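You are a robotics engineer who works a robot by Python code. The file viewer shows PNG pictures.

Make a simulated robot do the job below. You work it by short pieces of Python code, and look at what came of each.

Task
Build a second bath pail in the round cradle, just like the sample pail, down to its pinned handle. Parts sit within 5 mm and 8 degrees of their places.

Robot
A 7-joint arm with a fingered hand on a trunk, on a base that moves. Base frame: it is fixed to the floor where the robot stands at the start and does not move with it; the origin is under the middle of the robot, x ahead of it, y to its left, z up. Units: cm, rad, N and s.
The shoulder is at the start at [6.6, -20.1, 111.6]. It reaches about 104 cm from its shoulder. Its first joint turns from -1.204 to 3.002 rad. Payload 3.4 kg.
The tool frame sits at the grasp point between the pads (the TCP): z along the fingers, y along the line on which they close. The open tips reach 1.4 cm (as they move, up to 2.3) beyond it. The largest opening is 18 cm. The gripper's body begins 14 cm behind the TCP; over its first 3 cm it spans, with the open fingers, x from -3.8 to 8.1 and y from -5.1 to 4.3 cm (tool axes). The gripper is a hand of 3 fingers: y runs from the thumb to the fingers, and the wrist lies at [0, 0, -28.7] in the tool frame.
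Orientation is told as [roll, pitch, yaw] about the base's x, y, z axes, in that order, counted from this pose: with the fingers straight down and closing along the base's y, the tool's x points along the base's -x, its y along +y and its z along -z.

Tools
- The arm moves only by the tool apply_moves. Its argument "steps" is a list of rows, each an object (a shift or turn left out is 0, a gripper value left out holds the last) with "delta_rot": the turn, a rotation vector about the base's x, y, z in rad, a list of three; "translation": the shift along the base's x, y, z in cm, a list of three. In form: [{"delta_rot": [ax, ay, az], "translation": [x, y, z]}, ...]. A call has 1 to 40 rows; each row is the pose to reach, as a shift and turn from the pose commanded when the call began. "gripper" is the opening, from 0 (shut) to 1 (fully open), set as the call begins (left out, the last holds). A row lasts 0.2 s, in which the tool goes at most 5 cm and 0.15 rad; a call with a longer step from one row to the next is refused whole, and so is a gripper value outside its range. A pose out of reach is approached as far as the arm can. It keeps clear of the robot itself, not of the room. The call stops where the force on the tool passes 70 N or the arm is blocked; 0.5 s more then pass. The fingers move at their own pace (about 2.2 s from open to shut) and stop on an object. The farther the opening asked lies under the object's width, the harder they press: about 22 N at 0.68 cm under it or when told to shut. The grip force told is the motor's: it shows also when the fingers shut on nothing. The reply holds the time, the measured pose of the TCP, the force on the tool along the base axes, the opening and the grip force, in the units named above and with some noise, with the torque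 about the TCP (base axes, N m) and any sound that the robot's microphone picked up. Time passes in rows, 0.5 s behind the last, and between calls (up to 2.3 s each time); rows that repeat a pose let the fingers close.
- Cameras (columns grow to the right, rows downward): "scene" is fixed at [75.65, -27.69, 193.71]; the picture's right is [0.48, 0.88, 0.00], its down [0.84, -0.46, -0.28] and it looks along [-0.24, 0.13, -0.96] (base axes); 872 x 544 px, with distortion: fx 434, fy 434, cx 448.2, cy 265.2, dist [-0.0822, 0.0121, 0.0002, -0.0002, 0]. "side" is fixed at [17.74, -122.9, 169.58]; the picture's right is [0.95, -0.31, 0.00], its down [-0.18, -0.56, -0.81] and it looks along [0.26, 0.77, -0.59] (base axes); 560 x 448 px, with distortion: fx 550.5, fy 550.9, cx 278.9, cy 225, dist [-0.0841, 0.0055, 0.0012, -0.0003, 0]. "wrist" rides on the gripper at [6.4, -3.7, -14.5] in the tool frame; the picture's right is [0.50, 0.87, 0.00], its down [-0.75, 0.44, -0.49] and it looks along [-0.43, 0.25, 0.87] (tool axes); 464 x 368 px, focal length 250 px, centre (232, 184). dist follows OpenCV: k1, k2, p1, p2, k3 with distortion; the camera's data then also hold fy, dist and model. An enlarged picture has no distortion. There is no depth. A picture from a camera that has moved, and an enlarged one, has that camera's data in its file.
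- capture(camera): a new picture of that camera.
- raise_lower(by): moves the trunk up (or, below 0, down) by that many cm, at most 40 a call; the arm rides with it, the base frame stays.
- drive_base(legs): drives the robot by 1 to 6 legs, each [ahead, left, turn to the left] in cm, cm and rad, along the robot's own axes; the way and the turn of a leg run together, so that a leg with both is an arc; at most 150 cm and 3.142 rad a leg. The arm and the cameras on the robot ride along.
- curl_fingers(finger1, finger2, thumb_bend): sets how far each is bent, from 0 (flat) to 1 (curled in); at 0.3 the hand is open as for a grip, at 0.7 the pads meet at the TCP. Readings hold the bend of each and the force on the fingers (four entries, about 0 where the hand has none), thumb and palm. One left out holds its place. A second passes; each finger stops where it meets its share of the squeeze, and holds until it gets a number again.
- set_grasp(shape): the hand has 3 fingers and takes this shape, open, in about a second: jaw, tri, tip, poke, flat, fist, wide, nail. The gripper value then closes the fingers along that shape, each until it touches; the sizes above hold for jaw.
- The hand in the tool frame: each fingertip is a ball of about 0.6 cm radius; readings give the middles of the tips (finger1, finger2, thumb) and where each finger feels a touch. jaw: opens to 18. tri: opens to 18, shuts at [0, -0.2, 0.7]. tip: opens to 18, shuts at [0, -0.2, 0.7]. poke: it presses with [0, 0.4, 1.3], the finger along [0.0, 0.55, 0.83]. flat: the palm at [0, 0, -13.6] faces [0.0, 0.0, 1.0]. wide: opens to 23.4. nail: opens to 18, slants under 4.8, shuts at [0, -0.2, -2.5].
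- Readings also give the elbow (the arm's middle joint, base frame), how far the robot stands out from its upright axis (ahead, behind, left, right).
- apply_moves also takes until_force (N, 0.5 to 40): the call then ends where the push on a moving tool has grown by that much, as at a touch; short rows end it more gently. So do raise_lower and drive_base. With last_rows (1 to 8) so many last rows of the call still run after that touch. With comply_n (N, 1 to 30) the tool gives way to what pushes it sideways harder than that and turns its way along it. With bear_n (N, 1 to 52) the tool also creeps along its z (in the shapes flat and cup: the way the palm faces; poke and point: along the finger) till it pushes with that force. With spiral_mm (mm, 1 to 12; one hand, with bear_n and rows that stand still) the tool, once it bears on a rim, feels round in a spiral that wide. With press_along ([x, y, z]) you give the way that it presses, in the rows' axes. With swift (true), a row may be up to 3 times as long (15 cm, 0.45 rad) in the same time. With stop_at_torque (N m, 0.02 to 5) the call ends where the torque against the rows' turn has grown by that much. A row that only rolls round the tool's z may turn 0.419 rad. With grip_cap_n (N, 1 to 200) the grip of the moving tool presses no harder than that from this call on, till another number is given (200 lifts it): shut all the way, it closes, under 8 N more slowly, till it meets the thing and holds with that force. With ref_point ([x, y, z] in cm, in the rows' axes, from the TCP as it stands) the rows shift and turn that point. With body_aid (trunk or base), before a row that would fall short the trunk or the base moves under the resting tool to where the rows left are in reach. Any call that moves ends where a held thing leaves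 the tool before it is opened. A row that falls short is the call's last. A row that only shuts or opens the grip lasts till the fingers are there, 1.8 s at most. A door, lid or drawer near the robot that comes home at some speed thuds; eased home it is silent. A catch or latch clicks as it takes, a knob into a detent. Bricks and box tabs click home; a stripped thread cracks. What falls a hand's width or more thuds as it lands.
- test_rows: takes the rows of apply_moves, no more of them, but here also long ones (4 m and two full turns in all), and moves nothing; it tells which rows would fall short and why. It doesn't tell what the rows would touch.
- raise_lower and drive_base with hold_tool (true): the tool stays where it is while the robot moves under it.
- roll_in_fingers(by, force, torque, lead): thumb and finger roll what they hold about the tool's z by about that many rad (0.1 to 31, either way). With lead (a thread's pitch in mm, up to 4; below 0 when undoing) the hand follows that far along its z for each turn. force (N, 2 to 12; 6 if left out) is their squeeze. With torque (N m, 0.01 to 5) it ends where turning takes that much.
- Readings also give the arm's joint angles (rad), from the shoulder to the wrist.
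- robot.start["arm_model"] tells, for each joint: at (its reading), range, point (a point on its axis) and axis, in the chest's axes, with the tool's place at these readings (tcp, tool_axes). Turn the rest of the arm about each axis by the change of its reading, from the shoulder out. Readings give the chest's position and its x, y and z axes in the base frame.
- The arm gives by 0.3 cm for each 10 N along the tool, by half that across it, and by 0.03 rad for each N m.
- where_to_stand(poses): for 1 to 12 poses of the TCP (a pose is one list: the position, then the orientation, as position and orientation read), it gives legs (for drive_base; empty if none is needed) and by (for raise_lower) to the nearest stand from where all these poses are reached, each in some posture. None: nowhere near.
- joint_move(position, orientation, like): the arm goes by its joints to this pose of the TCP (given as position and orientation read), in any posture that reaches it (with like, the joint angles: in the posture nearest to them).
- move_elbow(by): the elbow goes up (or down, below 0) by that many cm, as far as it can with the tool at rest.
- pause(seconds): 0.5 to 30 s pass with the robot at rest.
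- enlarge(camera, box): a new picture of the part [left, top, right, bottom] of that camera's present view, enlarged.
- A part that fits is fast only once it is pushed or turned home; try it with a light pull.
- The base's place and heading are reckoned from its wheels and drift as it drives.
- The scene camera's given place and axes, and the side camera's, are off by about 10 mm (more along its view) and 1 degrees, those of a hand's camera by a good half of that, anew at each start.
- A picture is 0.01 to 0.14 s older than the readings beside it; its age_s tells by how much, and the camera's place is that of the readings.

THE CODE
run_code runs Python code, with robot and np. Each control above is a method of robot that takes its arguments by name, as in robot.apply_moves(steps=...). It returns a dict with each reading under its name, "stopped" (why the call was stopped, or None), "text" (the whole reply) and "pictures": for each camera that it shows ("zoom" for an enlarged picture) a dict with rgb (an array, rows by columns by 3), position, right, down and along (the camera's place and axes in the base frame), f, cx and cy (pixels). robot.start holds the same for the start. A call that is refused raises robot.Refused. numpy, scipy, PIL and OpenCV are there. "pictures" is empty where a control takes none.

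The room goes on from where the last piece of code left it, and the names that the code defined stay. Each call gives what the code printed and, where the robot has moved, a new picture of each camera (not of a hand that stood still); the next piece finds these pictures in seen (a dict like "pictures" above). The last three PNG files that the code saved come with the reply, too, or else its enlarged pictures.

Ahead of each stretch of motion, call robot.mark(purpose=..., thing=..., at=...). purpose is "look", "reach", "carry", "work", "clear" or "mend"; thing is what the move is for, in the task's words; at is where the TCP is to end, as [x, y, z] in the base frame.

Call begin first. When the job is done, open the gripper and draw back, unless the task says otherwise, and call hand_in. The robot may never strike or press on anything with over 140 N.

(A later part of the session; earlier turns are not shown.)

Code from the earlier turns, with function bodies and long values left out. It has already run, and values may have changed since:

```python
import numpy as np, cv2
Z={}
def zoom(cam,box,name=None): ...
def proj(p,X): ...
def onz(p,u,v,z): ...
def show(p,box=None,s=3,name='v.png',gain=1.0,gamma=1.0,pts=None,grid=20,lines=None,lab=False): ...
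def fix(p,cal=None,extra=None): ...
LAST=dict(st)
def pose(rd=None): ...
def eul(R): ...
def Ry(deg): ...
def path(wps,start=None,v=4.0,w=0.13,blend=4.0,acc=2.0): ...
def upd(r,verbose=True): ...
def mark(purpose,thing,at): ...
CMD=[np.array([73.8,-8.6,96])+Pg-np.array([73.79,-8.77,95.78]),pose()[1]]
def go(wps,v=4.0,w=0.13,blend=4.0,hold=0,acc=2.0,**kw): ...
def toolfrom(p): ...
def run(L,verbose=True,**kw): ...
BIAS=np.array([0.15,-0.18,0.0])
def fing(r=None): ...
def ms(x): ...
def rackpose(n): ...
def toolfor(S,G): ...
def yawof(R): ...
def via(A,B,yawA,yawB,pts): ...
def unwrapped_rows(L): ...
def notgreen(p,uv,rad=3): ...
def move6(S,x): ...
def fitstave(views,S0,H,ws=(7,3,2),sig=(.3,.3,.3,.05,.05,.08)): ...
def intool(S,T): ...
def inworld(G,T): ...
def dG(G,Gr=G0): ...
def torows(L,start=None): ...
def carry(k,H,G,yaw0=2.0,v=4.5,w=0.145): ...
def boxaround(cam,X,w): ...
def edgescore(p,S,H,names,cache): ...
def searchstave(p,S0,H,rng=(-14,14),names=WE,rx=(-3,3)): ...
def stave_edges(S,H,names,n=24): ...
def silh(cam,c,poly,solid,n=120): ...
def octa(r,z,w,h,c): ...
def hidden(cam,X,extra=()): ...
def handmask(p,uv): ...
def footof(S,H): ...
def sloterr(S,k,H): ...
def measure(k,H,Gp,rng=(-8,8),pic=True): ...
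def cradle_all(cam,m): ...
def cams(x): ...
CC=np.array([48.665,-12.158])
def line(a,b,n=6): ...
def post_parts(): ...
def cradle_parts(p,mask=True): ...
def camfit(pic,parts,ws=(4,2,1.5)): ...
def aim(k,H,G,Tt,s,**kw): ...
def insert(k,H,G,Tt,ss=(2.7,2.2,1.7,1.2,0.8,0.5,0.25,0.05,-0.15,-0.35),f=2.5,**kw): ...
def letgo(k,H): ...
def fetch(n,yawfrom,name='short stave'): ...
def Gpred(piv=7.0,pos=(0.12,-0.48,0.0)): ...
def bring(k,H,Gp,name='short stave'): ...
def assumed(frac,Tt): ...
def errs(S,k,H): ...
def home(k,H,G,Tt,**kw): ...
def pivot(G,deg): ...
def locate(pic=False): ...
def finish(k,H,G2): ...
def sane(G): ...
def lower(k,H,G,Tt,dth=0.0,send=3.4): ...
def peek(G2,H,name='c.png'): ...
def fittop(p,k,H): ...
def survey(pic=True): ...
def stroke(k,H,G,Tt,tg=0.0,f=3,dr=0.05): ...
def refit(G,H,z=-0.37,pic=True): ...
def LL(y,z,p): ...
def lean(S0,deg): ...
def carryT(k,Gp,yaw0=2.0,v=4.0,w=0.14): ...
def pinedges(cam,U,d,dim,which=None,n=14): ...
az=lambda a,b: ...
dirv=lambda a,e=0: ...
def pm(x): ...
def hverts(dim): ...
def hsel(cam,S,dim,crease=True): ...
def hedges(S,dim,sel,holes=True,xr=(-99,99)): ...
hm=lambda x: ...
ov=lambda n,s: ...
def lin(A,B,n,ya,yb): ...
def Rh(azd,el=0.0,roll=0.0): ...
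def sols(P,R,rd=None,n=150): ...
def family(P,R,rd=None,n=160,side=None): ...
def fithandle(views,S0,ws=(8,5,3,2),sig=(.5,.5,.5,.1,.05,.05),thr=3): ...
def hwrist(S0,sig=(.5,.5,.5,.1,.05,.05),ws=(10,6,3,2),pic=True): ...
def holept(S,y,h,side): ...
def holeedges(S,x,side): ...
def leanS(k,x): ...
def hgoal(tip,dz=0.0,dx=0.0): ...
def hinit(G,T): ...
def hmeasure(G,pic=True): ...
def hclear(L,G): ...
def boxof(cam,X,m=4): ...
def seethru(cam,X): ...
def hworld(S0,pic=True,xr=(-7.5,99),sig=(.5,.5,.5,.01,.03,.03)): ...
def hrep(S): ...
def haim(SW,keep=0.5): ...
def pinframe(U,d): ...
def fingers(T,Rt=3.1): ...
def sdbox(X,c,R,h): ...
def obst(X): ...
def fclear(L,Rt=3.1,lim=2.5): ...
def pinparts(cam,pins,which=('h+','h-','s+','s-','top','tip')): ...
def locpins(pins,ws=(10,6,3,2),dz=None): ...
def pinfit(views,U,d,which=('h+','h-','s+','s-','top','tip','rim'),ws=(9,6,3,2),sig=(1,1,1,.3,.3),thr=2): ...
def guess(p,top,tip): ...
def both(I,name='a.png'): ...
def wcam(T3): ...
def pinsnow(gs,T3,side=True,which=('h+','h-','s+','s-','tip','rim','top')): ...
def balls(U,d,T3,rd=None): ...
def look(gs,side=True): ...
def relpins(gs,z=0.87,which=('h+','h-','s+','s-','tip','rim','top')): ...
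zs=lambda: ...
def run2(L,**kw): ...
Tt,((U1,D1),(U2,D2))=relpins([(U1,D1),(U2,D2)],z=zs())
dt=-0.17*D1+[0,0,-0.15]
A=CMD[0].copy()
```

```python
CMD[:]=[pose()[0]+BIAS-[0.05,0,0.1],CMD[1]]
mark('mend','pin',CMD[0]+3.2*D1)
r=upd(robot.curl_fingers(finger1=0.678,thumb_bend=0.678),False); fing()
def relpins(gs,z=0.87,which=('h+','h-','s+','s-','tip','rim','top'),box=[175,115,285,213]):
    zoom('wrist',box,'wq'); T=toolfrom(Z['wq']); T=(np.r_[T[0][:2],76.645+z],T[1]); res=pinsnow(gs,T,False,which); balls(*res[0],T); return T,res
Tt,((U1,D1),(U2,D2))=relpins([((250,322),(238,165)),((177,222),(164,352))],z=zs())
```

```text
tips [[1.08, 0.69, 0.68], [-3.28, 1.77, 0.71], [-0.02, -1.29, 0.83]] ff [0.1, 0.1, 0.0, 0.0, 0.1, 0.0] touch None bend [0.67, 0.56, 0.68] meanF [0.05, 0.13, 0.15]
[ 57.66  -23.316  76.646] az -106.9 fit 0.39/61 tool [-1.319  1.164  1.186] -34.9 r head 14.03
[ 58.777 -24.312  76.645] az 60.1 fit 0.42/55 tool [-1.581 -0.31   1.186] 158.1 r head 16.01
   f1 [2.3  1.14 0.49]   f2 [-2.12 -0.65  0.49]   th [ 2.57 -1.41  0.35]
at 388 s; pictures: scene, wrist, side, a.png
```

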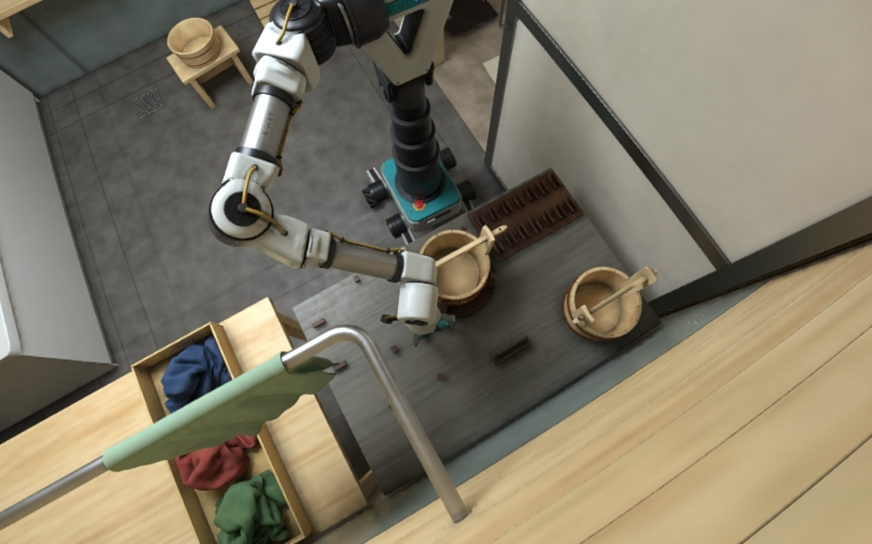

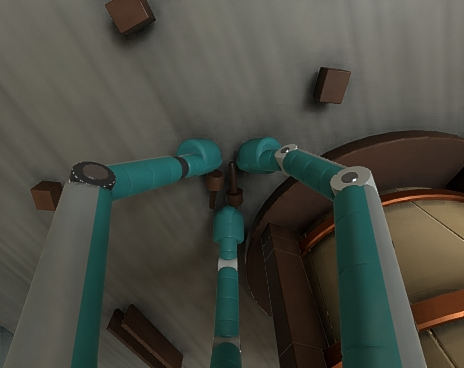

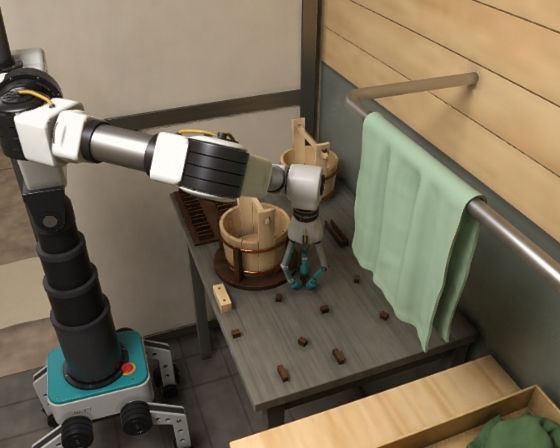

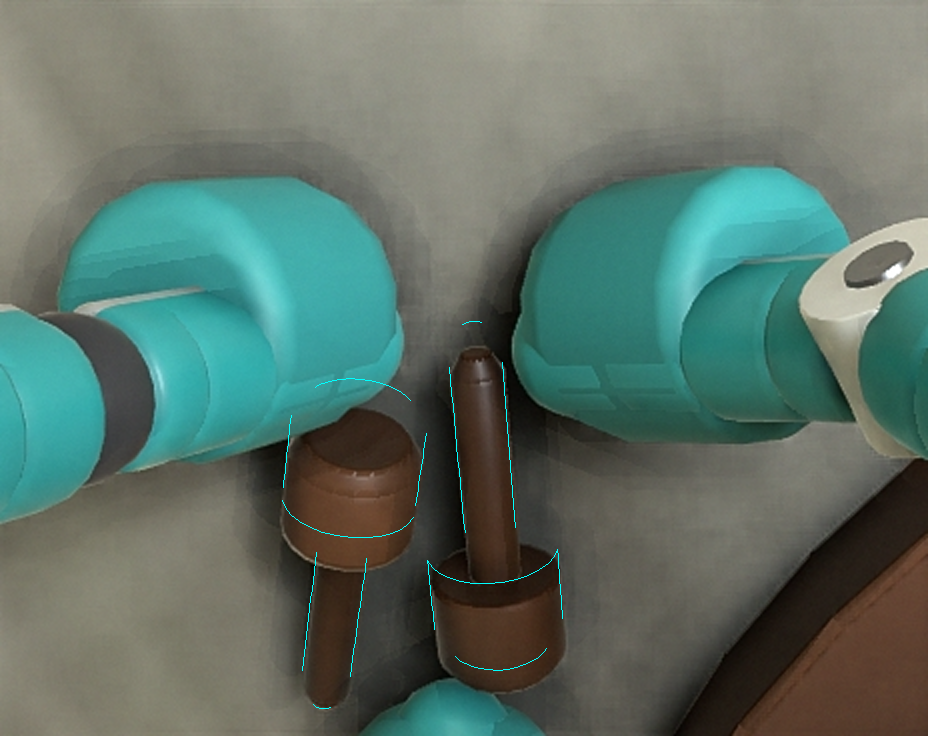

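```python
import inspect
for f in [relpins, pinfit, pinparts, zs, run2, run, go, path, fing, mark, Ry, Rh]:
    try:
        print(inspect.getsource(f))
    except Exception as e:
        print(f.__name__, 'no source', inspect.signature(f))
print(pose())
p=robot.capture(camera='wrist')
z=zs()
print(type(z))
```

```text
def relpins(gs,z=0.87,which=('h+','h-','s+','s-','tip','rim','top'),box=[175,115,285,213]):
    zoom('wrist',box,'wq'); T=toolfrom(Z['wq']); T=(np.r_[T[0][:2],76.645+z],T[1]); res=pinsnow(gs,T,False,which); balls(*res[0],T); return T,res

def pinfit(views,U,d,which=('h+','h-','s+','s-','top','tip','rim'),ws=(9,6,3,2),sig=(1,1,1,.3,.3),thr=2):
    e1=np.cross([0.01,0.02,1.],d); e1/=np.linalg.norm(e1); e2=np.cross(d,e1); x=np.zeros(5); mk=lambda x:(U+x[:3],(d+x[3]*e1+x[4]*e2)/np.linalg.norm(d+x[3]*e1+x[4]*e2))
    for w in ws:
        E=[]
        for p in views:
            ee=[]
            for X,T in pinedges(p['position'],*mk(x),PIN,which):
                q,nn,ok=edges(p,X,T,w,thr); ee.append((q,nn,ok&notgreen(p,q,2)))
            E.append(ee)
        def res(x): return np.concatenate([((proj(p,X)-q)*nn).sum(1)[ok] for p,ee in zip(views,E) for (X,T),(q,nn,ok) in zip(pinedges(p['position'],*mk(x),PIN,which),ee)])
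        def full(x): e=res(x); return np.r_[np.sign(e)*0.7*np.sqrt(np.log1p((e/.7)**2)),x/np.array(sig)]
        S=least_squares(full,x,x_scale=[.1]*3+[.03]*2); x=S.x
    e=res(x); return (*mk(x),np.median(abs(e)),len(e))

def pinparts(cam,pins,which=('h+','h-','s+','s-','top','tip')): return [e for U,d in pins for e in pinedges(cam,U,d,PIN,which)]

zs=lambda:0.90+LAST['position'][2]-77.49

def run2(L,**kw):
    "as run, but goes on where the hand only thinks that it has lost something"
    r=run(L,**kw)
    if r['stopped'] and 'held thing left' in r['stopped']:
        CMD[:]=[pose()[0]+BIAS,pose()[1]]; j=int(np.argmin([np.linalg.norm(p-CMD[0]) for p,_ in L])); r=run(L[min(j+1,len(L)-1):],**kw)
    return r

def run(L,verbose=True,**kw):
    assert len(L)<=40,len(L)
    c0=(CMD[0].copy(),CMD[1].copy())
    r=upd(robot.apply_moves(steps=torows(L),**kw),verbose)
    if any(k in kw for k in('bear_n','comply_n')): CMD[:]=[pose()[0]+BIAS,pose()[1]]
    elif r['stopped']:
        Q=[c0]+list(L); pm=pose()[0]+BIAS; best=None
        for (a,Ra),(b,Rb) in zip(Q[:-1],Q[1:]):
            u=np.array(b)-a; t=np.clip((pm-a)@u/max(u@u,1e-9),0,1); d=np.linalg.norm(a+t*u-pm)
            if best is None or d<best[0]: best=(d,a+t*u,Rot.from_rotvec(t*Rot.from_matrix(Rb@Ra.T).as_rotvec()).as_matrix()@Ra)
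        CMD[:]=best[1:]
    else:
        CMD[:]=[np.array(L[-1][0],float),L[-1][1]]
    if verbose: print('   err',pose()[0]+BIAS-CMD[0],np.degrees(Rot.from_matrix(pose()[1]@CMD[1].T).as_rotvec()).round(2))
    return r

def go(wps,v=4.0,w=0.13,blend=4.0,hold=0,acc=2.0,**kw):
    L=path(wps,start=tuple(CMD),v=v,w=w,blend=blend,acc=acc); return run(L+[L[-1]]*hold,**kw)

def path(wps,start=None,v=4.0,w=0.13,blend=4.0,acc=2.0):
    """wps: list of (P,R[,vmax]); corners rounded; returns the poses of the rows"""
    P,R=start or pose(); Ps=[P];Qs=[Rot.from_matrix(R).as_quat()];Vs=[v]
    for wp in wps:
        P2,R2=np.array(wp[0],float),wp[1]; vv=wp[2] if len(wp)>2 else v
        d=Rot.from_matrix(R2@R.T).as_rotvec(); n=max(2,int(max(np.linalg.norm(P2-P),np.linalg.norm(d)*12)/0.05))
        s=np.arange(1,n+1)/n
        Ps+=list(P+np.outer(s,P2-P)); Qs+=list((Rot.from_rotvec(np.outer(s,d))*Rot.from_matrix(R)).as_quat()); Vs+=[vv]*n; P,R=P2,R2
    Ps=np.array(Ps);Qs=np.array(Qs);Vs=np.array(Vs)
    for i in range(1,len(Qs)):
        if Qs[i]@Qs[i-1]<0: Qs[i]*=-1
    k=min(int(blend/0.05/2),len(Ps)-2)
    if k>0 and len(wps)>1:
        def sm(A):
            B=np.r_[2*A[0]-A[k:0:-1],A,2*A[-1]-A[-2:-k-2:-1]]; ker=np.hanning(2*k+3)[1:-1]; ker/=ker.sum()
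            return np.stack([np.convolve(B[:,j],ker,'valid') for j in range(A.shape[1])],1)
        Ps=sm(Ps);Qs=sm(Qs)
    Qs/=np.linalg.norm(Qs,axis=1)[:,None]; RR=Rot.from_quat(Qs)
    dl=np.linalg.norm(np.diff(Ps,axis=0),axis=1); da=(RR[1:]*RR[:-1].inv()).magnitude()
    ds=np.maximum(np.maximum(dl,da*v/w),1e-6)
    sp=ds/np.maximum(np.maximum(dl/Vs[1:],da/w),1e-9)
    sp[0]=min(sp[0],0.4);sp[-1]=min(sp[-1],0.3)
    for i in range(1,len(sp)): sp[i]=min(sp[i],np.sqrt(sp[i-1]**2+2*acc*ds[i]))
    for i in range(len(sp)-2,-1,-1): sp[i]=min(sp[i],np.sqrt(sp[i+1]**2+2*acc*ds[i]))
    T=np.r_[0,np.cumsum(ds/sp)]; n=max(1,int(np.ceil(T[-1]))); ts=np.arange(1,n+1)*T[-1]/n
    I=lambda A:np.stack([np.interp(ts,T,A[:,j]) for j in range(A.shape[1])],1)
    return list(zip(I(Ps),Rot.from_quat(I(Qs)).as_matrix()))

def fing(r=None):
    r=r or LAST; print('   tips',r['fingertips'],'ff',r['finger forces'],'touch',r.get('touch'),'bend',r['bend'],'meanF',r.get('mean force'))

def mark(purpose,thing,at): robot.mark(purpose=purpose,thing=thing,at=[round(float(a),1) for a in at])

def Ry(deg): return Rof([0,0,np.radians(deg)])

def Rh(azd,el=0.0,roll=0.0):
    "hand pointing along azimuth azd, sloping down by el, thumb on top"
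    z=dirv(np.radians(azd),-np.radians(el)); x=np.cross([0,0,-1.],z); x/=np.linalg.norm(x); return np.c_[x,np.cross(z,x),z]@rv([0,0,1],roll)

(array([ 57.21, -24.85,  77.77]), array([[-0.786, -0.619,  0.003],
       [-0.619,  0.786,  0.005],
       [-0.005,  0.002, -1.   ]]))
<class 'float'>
at 388 s; pictures: none, as the robot has not moved
```

```python
zoom('wrist',[175,115,285,213],'wq')
print(Z['wq']['rgb'].shape)
zoom('wrist',[100,60,360,266],'wq2')
print(robot.start.keys())
```

```text
(368, 464, 3)
dict_keys(['stopped', 'text', 'clock', 'position', 'orientation', 'wrist_force', 'moment', 'grip_width', 'finger_force', 'shape', 'bend', 'finger forces', 'fingertips', 'joint angles', 'elbow', 'trunk travel left (down, up)', 'robot x, y, heading', 'stands out', 'chest position', 'chest axes', 'pictures', 'arm_model'])
at 388 s; pictures: 555_zoom.png, 556_zoom.png
```

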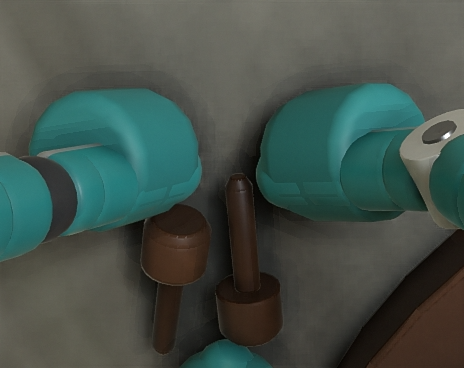

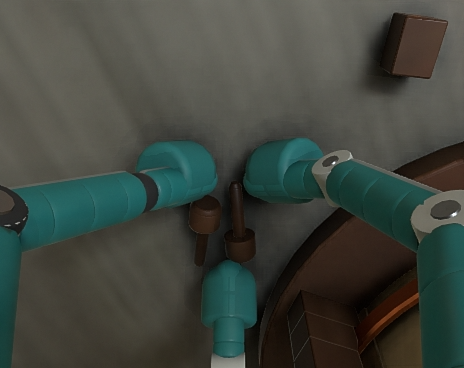

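```python
Tt,pins=relpins([((251,330),(238,178)),((180,220),(163,352))],z=zs())
print(Tt[0], LAST['bend'], LAST['fingertips'])
```

```text
[ 57.736 -23.06   76.649] az -106.7 fit 0.26/80 tool [-1.536  1.318  1.184] -35.1 r head 13.89
[ 58.775 -24.315  76.645] az 60.1 fit 0.32/54 tool [-1.577 -0.311  1.186] 158.1 r head 16.01
   f1 [2.57 1.15 0.49]   f2 [-1.85 -0.65  0.48]   th [ 2.84 -1.4   0.34]
[ 57.34  -25.05   77.825] [0.67, 0.56, 0.68] [[1.08, 0.69, 0.68], [-3.28, 1.77, 0.71], [-0.02, -1.29, 0.83]]
at 388 s; pictures: a.png
```

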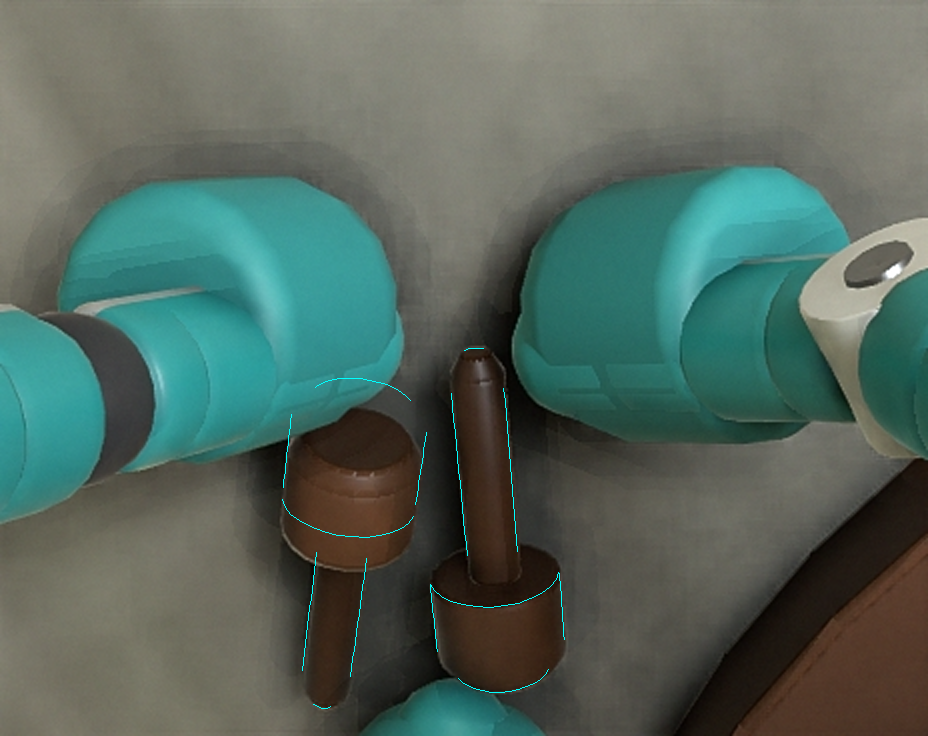

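```python
pq=wcam(Tt)
a=onz(pq,178.5,220,76.645); b=onz(pq,162.5,350,76.645); print(a,b,np.linalg.norm(a-b))
d=(b-a)/np.linalg.norm(b-a)
U,d,e,n=pinfit([pq],a+1.11*d,d,sig=(1,1,.3,.3,.2),ws=(7,4,2)); print(U,d,e,n)
U2,D2=U,d; U1,D1=pins[0]
show(pq,s=2,name='a.png',grid=0,gain=1.6,lines=[proj(pq,X) for X,_ in pinparts(pq['position'],[(U1,D1),(U2,D2)],None)])
print(LAST['joint angles'],LAST['elbow'],CMD[0],eul(CMD[1]))
```

```text
[ 58.431 -24.923  76.645] [ 59.936 -22.263  76.645] 3.056831090543357
[ 58.906 -24.088  76.623] [ 0.485  0.843 -0.233] 0.21776125942510016 75
[1.597, 0.759, -2.138, 1.738, 1.464, -1.012, -1.227] [32.33, -44.64, 126.0] [ 57.31 -25.05  77.68] [0.    0.    0.663]
at 388 s; pictures: a.png
```

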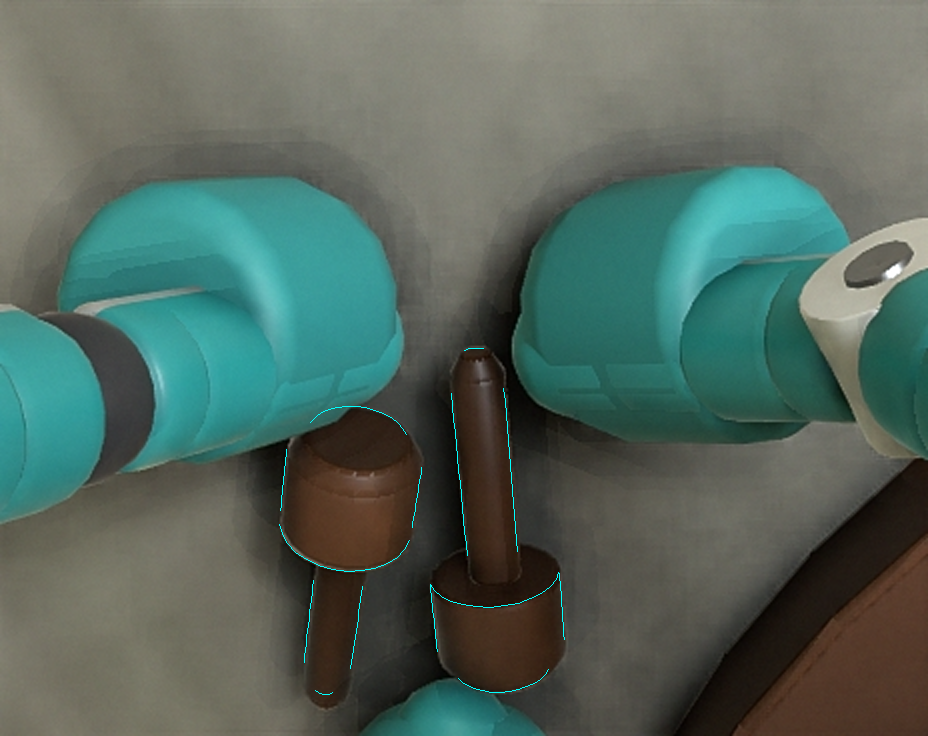

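```python
d1=D1*[1,1,0]; d1/=np.linalg.norm(d1); lat=np.cross([0,0,-1.],d1)
P0=CMD[0].copy()
Pa=P0+0.17*lat+[0,0,-0.08]; Ra=Ry(44.0)
Pend=Pa+5.2*dirv(np.radians(-108),0)
L=path([(Pa,Ra)],start=tuple(CMD),v=0.5,w=0.05)
fclear(L,3.7,3.5); fclear([(Pend,Ra)],2.1,3.5)
mark('mend','pin',Pend)
r=run2(L+[L[-1]])
r=upd(robot.curl_fingers(finger2=0.62)); fing()
Tt,pins=relpins([(U1+0.8*d1,d1),(U2,D2*[1,1,0]/np.linalg.norm(D2[:2]))],z=zs())
```

```text
{'plate': (0.54, 2, 20), 'pail': (2.21, 2, 28), 'post': (0.86, 2, 22), 'tall': (1.93, 2, 50), 'handle': (3.26, 2, 49)}
{'post': (3.1, 0, 28)}
t 389.2 P [ 56.92 -24.83  77.7 ] O [ 0.29 -0.23 44.12] F [0.3, -0.8, -0.7] M [0.02, -0.03, -0.06] w 0.79 ff 0.0 stop None
   err [-0.077 -0.009  0.1  ] [0.37 0.03 0.12]
t 390.0 P [ 56.91 -24.83  77.69] O [ 0.29 -0.23 44.12] F [0.7, 0.8, 0.1] M [-0.01, 0.03, 0.02] w 0.79 ff 0.1 stop None
   tips [[1.08, 0.69, 0.68], [-2.24, 1.33, 0.82], [-0.02, -1.29, 0.83]] ff [0.1, 0.0, 0.1, 0.0, 0.1, 0.0] touch None bend [0.67, 0.62, 0.68] meanF [-0.03, -0.01, 0.05]
[ 57.505 -23.654  76.649] az -107.0 fit 0.28/49 tool [-1.205  0.666  1.103] -28.9 r head 14.19
[ 58.885 -24.011  76.63 ] az 60.3 fit 0.51/68 tool [-1.948 -0.551  1.119] 163.8 r head 15.84
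   f1 [2.07 1.27 0.42]   f2 [-1.39  0.09  0.29]   th [ 2.06 -1.29  0.26]
at 390 s; pictures: scene, wrist, side, a.png
```

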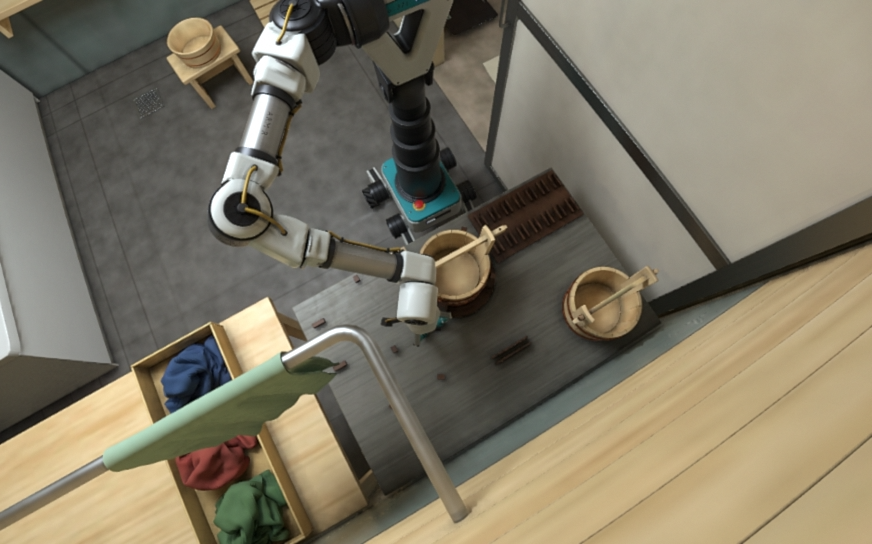

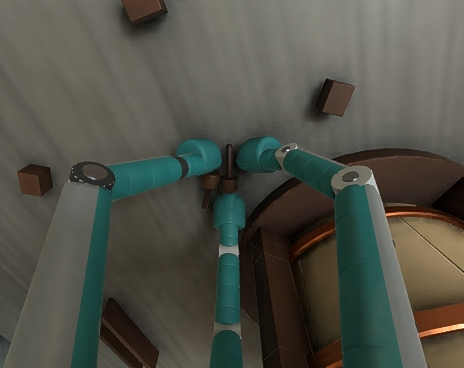

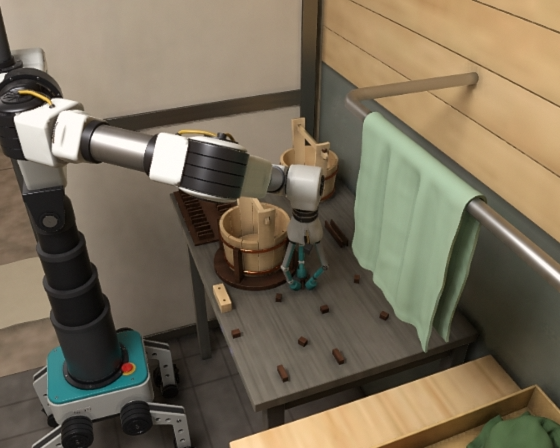

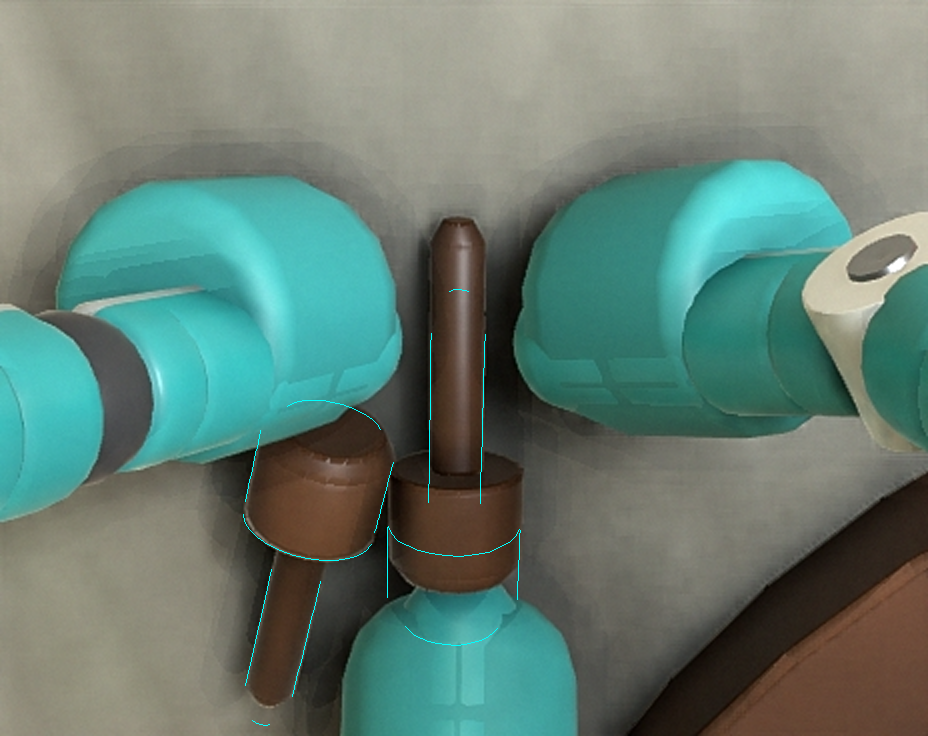

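```python
P0=CMD[0].copy()
Pm=P0+1.4*d1+0.25*lat+[0,0,-0.04]; Pe=Pm+3.9*dirv(np.radians(-104),0)
L=path([(Pm,Ra),(Pe,Ra)],start=tuple(CMD),v=0.5,w=0.05,blend=1.5,acc=0.3)
print(len(L),Pe); fclear(L,2.6,3.0)
mark('mend','pin',Pe)
r=run2(L+[L[-1]]); fing()
zoom('wrist',[175,115,285,213],'wq'); zoom('wrist',[130,100,330,330],'wq2')
```

```text
11 [ 55.561 -30.054  77.56 ]
{'plate': (1.16, 0, 20), 'pail': (2.44, 0, 28), 'post': (0.67, 1, 28), 'tall': (1.94, 0, 50)}
t 392.8 P [ 55.27 -29.72  77.67] O [ 0.29 -0.34 44.12] F [-0.2, -0.1, -0.1] M [0.01, 0.01, 0.02] w 0.79 ff 0.1 stop None
   err [-0.141  0.154  0.11 ] [ 0.44 -0.05  0.12]
   tips [[1.08, 0.69, 0.68], [-2.13, 1.3, 0.78], [-0.02, -1.29, 0.83]] ff [0.1, 0.1, 0.0, 0.0, 0.0, 0.0] touch None bend [0.67, 0.62, 0.68] meanF None
at 393 s; pictures: scene, wrist, side, 563_zoom.png, 564_zoom.png
```

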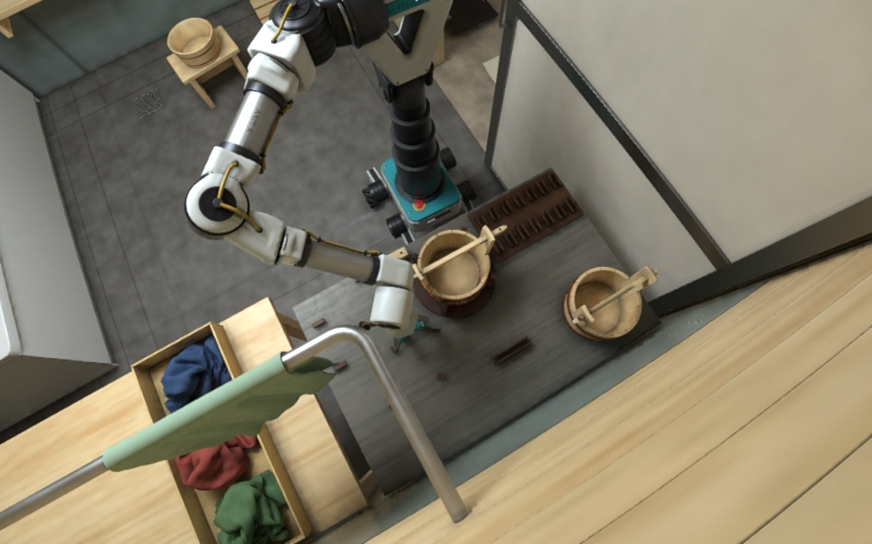

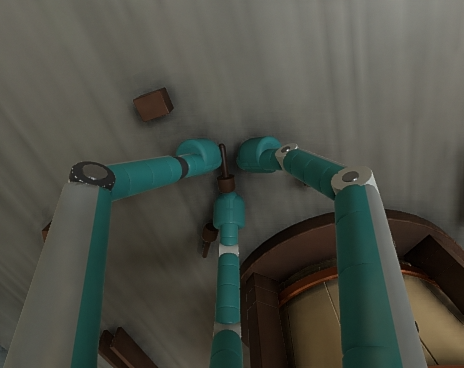

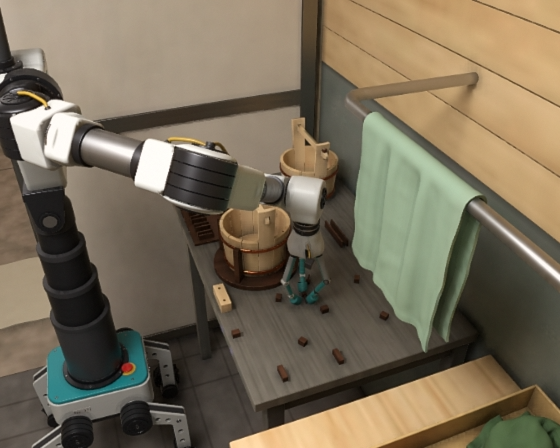

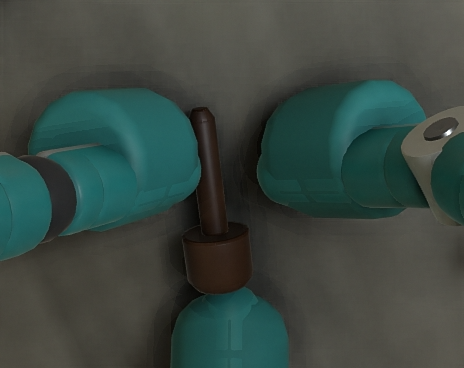

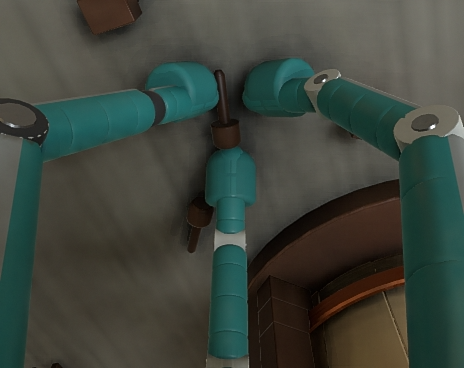

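```python
T=toolfrom(Z['wq']); Tt=(np.r_[T[0][:2],76.645+zs()],T[1]); pq=wcam(Tt)
U,d,e,n=pinfit([pq],*guess(pq,(218,278),(200,110)),sig=(1,1,.02,.3,.01),ws=(7,4,2)); print(U,d,e,n,np.degrees(np.arctan2(d[1],d[0])))
Ub,db,e,n=pinfit([pq],U,d,sig=(1,1,.05,.3,.3),ws=(4,2)); print(Ub,db,e,n)
U1,D1=U,d
I1=show(pq,s=2,name=None,grid=0,gain=1.6,lines=[proj(pq,X) for X,_ in pinparts(pq['position'],[(U1,D1)],None)])
sv=Z['wq']; Z['wq']=Z['wq2']; p2=wcam(Tt); Z['wq']=sv
print('pin2 top',onz(p2,201,203,76.8),'tip',onz(p2,191,251,76.25))
print('block',[onz(p2,u,v,77.5) for u,v in [(78,0),(133,10),(87,24)]])
both([I1,show(p2,s=2,name=None,gain=1.6)])
print(Tt[0],'r head',np.linalg.norm((U1-.55*D1)[:2]-CC))
```

```text
[ 55.932 -29.329  76.642] [-0.18  -0.984 -0.005] 0.3257778591916876 66 -100.34176290283756
[ 55.948 -29.248  76.597] [-0.17  -0.979 -0.117] 0.3300638567566333 67
pin2 top [ 58.343 -25.274  76.8  ] tip [ 60.124 -21.748  76.25 ]
block [array([ 59.522, -35.96 ,  77.5  ]), array([ 57.73 , -35.089,  77.5  ]), array([ 59.592, -35.077,  77.5  ])]
[ 55.491 -29.867  77.725] r head 18.188359589164634
at 393 s; pictures: a.png
```

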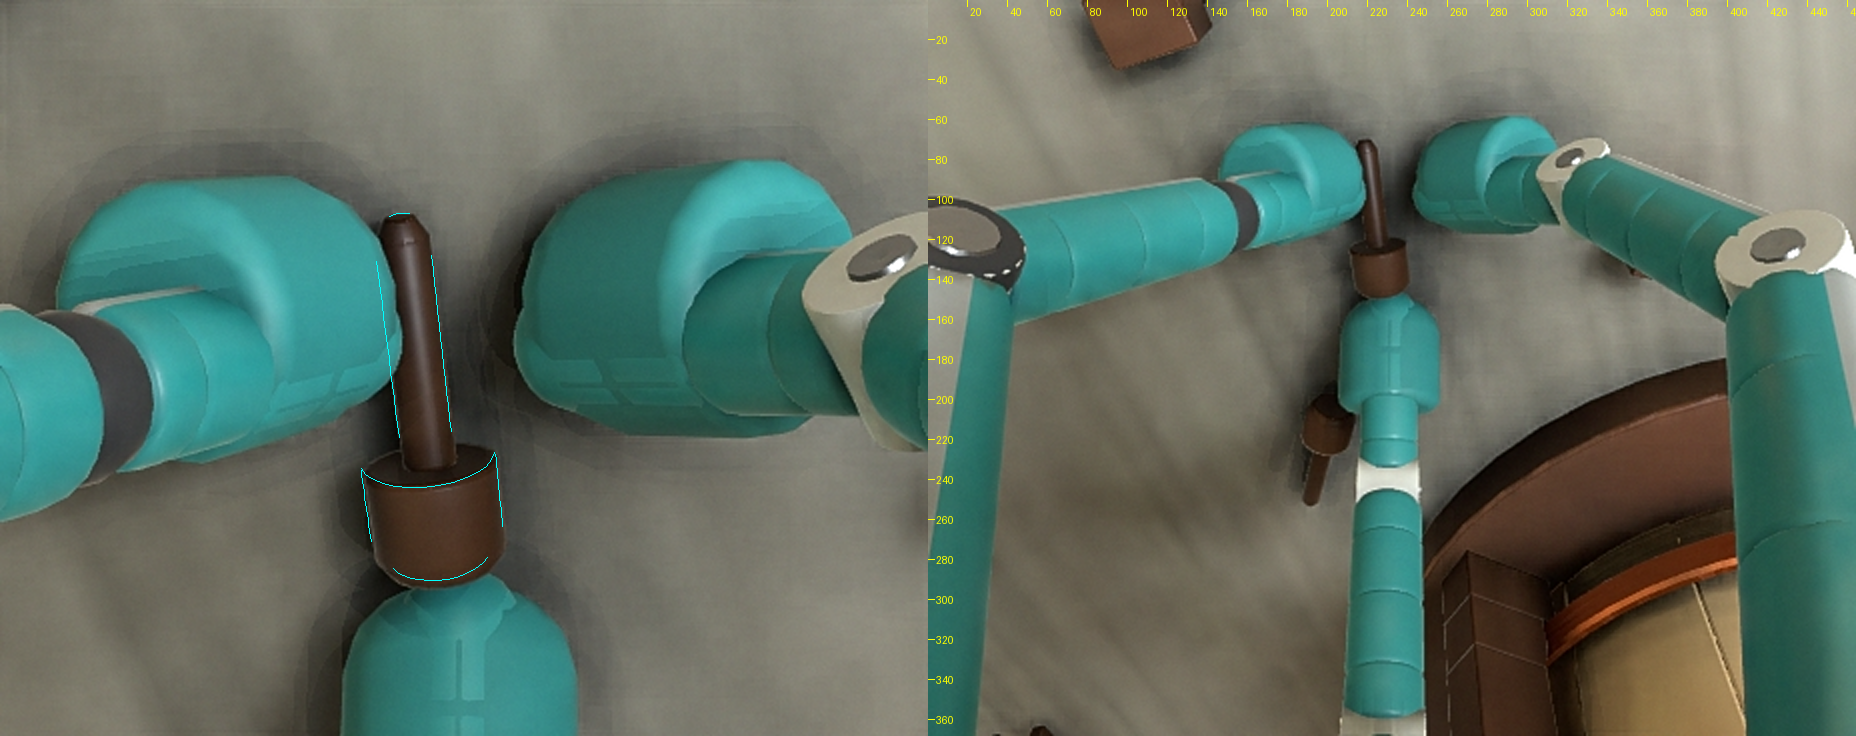

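```python
P0=CMD[0].copy(); Rn=Ry(49.7)
Pa=P0+[0,0,1.6]-0.25*D1-0.12*lat; Pb=np.array([55.3,-32.0,84.0])
L=path([(Pa,Ra,1.2),(Pb,Rn)],start=tuple(CMD),v=3.0,w=0.08,blend=2.0)
print(len(L)); fclear([L[-1]],9.6,4.0); fclear(L,2.6,3.0)
mark('reach','pin',[56.04,-28.76,77])
r=run2(L)
r=upd(robot.set_grasp(shape='nail')); fing()
print(r['text'])
```

```text
5
{'pail': (2.11, 0, 24), 'post': (0.38, 0, 24)}
{'post': (2.88, 0, 28)}
t 394.3 P [ 55.2  -31.68  83.99] O [ 0.23 -0.46 50.02] F [0.4, -0.1, 0.4] M [-0.04, 0.02, 0.0] w 0.79 ff 0.0 stop None
   err [ 0.05  0.14 -0.01] [ 0.5  -0.12  0.32]
t 395.2 P [ 55.22 -31.68  84.  ] O [ 0.23 -0.46 50.02] F [0.5, 0.7, -0.4] M [0.01, 0.0, 0.0] w 17.92 ff 0.1 stop None
   tips [[8.29, 4.82, 0.85], [-8.31, 4.83, 0.88], [-0.03, -9.55, 0.64]] ff [0.0, 0.0, 0.1, 0.0, 0.0, 0.0] touch None bend [0.31, 0.3, 0.3] meanF None
clock: 395.2
position: [55.22, -31.68, 84.0]
orientation: [0.004, -0.008, 0.873]
wrist_force: [0.5, 0.7, -0.4]
moment: [0.01, 0.0, 0.0]
grip_width: 17.92
finger_force: 0.1
shape: nail
bend: [0.31, 0.3, 0.3]
finger forces: [0.0, 0.0, 0.1, 0.0, 0.0, 0.0]
fingertips: [[8.29, 4.82, 0.85], [-8.31, 4.83, 0.88], [-0.03, -9.55, 0.64]]
joint angles: [1.707, 0.953, -2.126, 1.847, 1.506, -1.105, -1.552]
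elbow: [27.31, -49.95, 129.03]
trunk travel left (down, up): [-38.6, 15.7]
robot x, y, heading: [-0.07, -0.16, 0.006]
stands out: [63.5, 25.6, 23.9, 58.9]
chest position: [0.81, -0.6, 128.03]
chest axes: [[0.9997, 0.0001, -0.0226], [0.0, 1.0, 0.005], [0.0226, -0.005, 0.9997]]
at 395 s; pictures: scene, wrist, side
```

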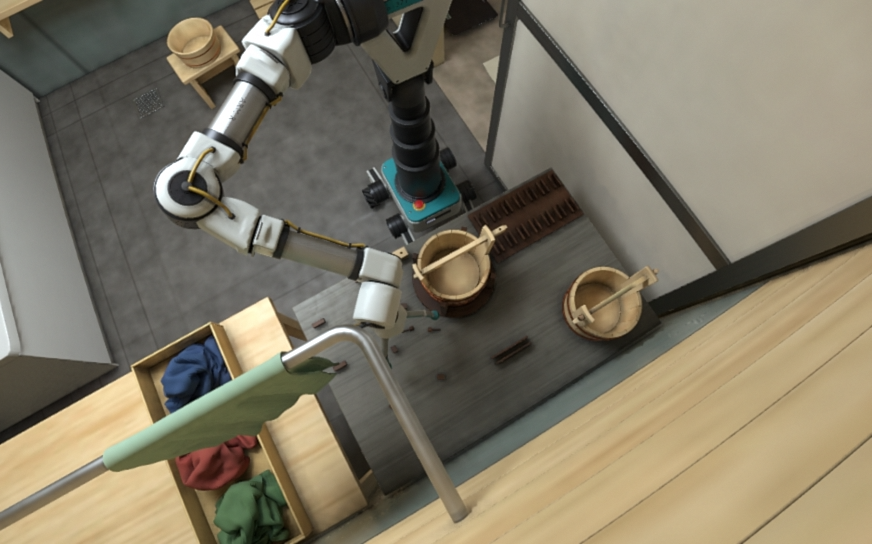

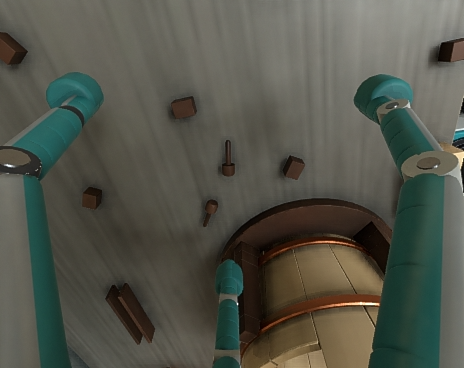

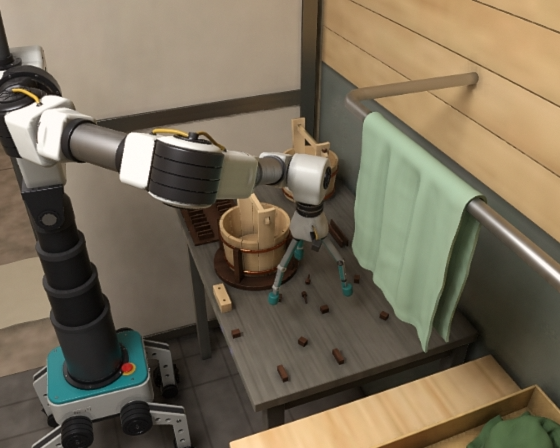

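```python
zoom('wrist',[170,132,290,228],'wa'); Ta=toolfrom(Z['wa']); pa=fix('wa')
for nm,(U,d) in (('1',(U1,D1)),('2',(np.array([58.85,-24.25,76.63]),dirv(np.radians(62),-0.18)))):
    U,d,e,n=pinfit([pa],U,d,sig=(1,1,.02,.3,.1),ws=(12,7,4,2)); print(nm,U,d,e,n,np.degrees(np.arctan2(d[1],d[0])))
    globals()['U'+nm+'a'],globals()['D'+nm+'a']=U,d
show(pa,s=2,name='a.png',grid=0,gain=1.6,lines=[proj(pa,X) for X,_ in pinparts(pa['position'],[(U1a,D1a),(U2a,D2a)],None)])
L=path([(np.array([55.75,-30.2,81.8]),Rn)],start=tuple(CMD),v=0.35,w=0.08)
print(len(L))
r=run2(L,gripper=2.6/18); fing()
```

```text
1 [ 55.832 -29.319  76.645] [-0.161 -0.979 -0.126] 0.24911625644390656 82 -99.3638116165641
2 [ 58.742 -24.204  76.629] [ 0.482  0.876 -0.001] 0.2457854580348706 88 61.17667639954783
9
t 397.7 P [ 55.62 -29.86  81.91] O [ 0.23 -0.46 50.02] F [0.5, -0.4, -0.1] M [-0.03, 0.02, 0.0] w 2.67 ff 0.0 stop None
   err [0.02 0.16 0.11] [ 0.5  -0.12  0.32]
   tips [[1.74, 0.94, -2.52], [-1.71, 1.05, -2.42], [-0.06, -1.9, -2.49]] ff [0.1, 0.0, 0.0, 0.1, 0.0, 0.1] touch None bend [0.7, 0.7, 0.48] meanF None
at 398 s; pictures: scene, wrist, side, a.png
```

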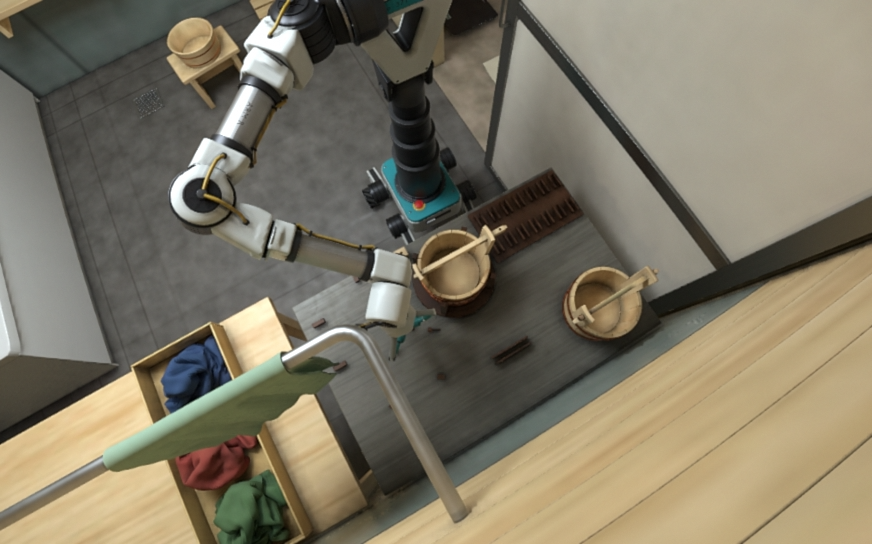

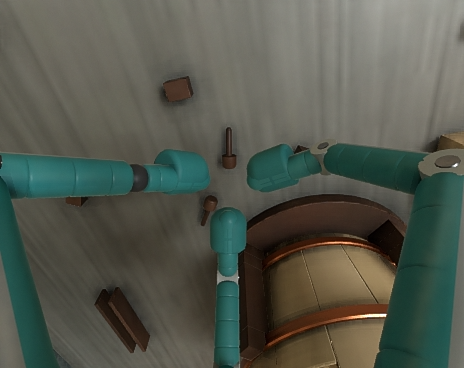

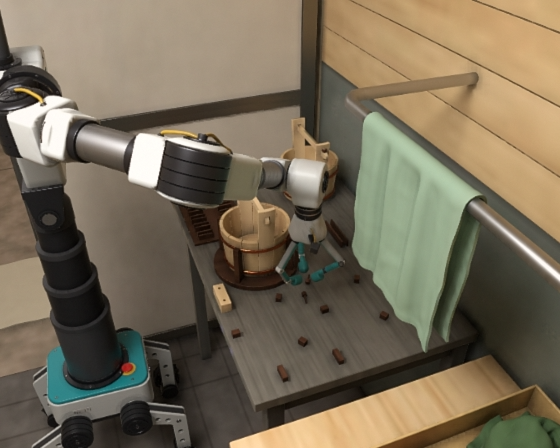

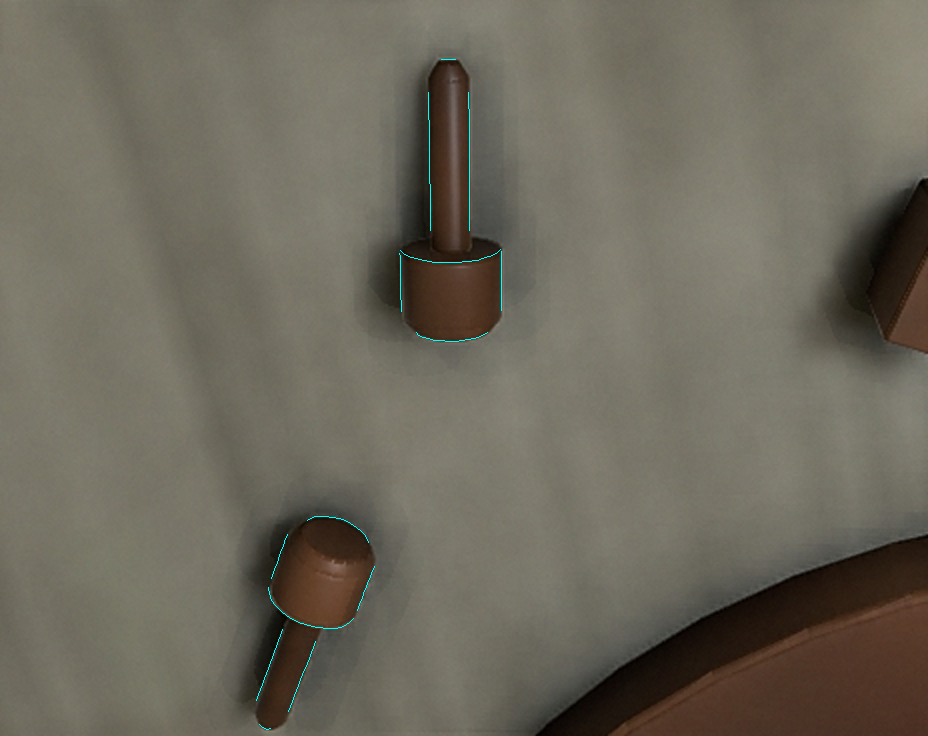

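```python
zoom('side',[262,222,357,298],'ns'); zoom('scene',[365,285,460,365],'nc'); 
ps=fix('ns'); pc=fix('nc')
w=robot.capture(camera='wrist')['pictures']['wrist']; w['cam']='wrist'; Z['nw']=w
show(ps,s=2,name='a.png',gain=1.5,grid=40); show(pc,s=1.5,name='b.png',gain=1.6,grid=40); show(w,s=2.5,name='c.png',gain=1.4)
```

```text
at 398 s; pictures: a.png, b.png, c.png
```

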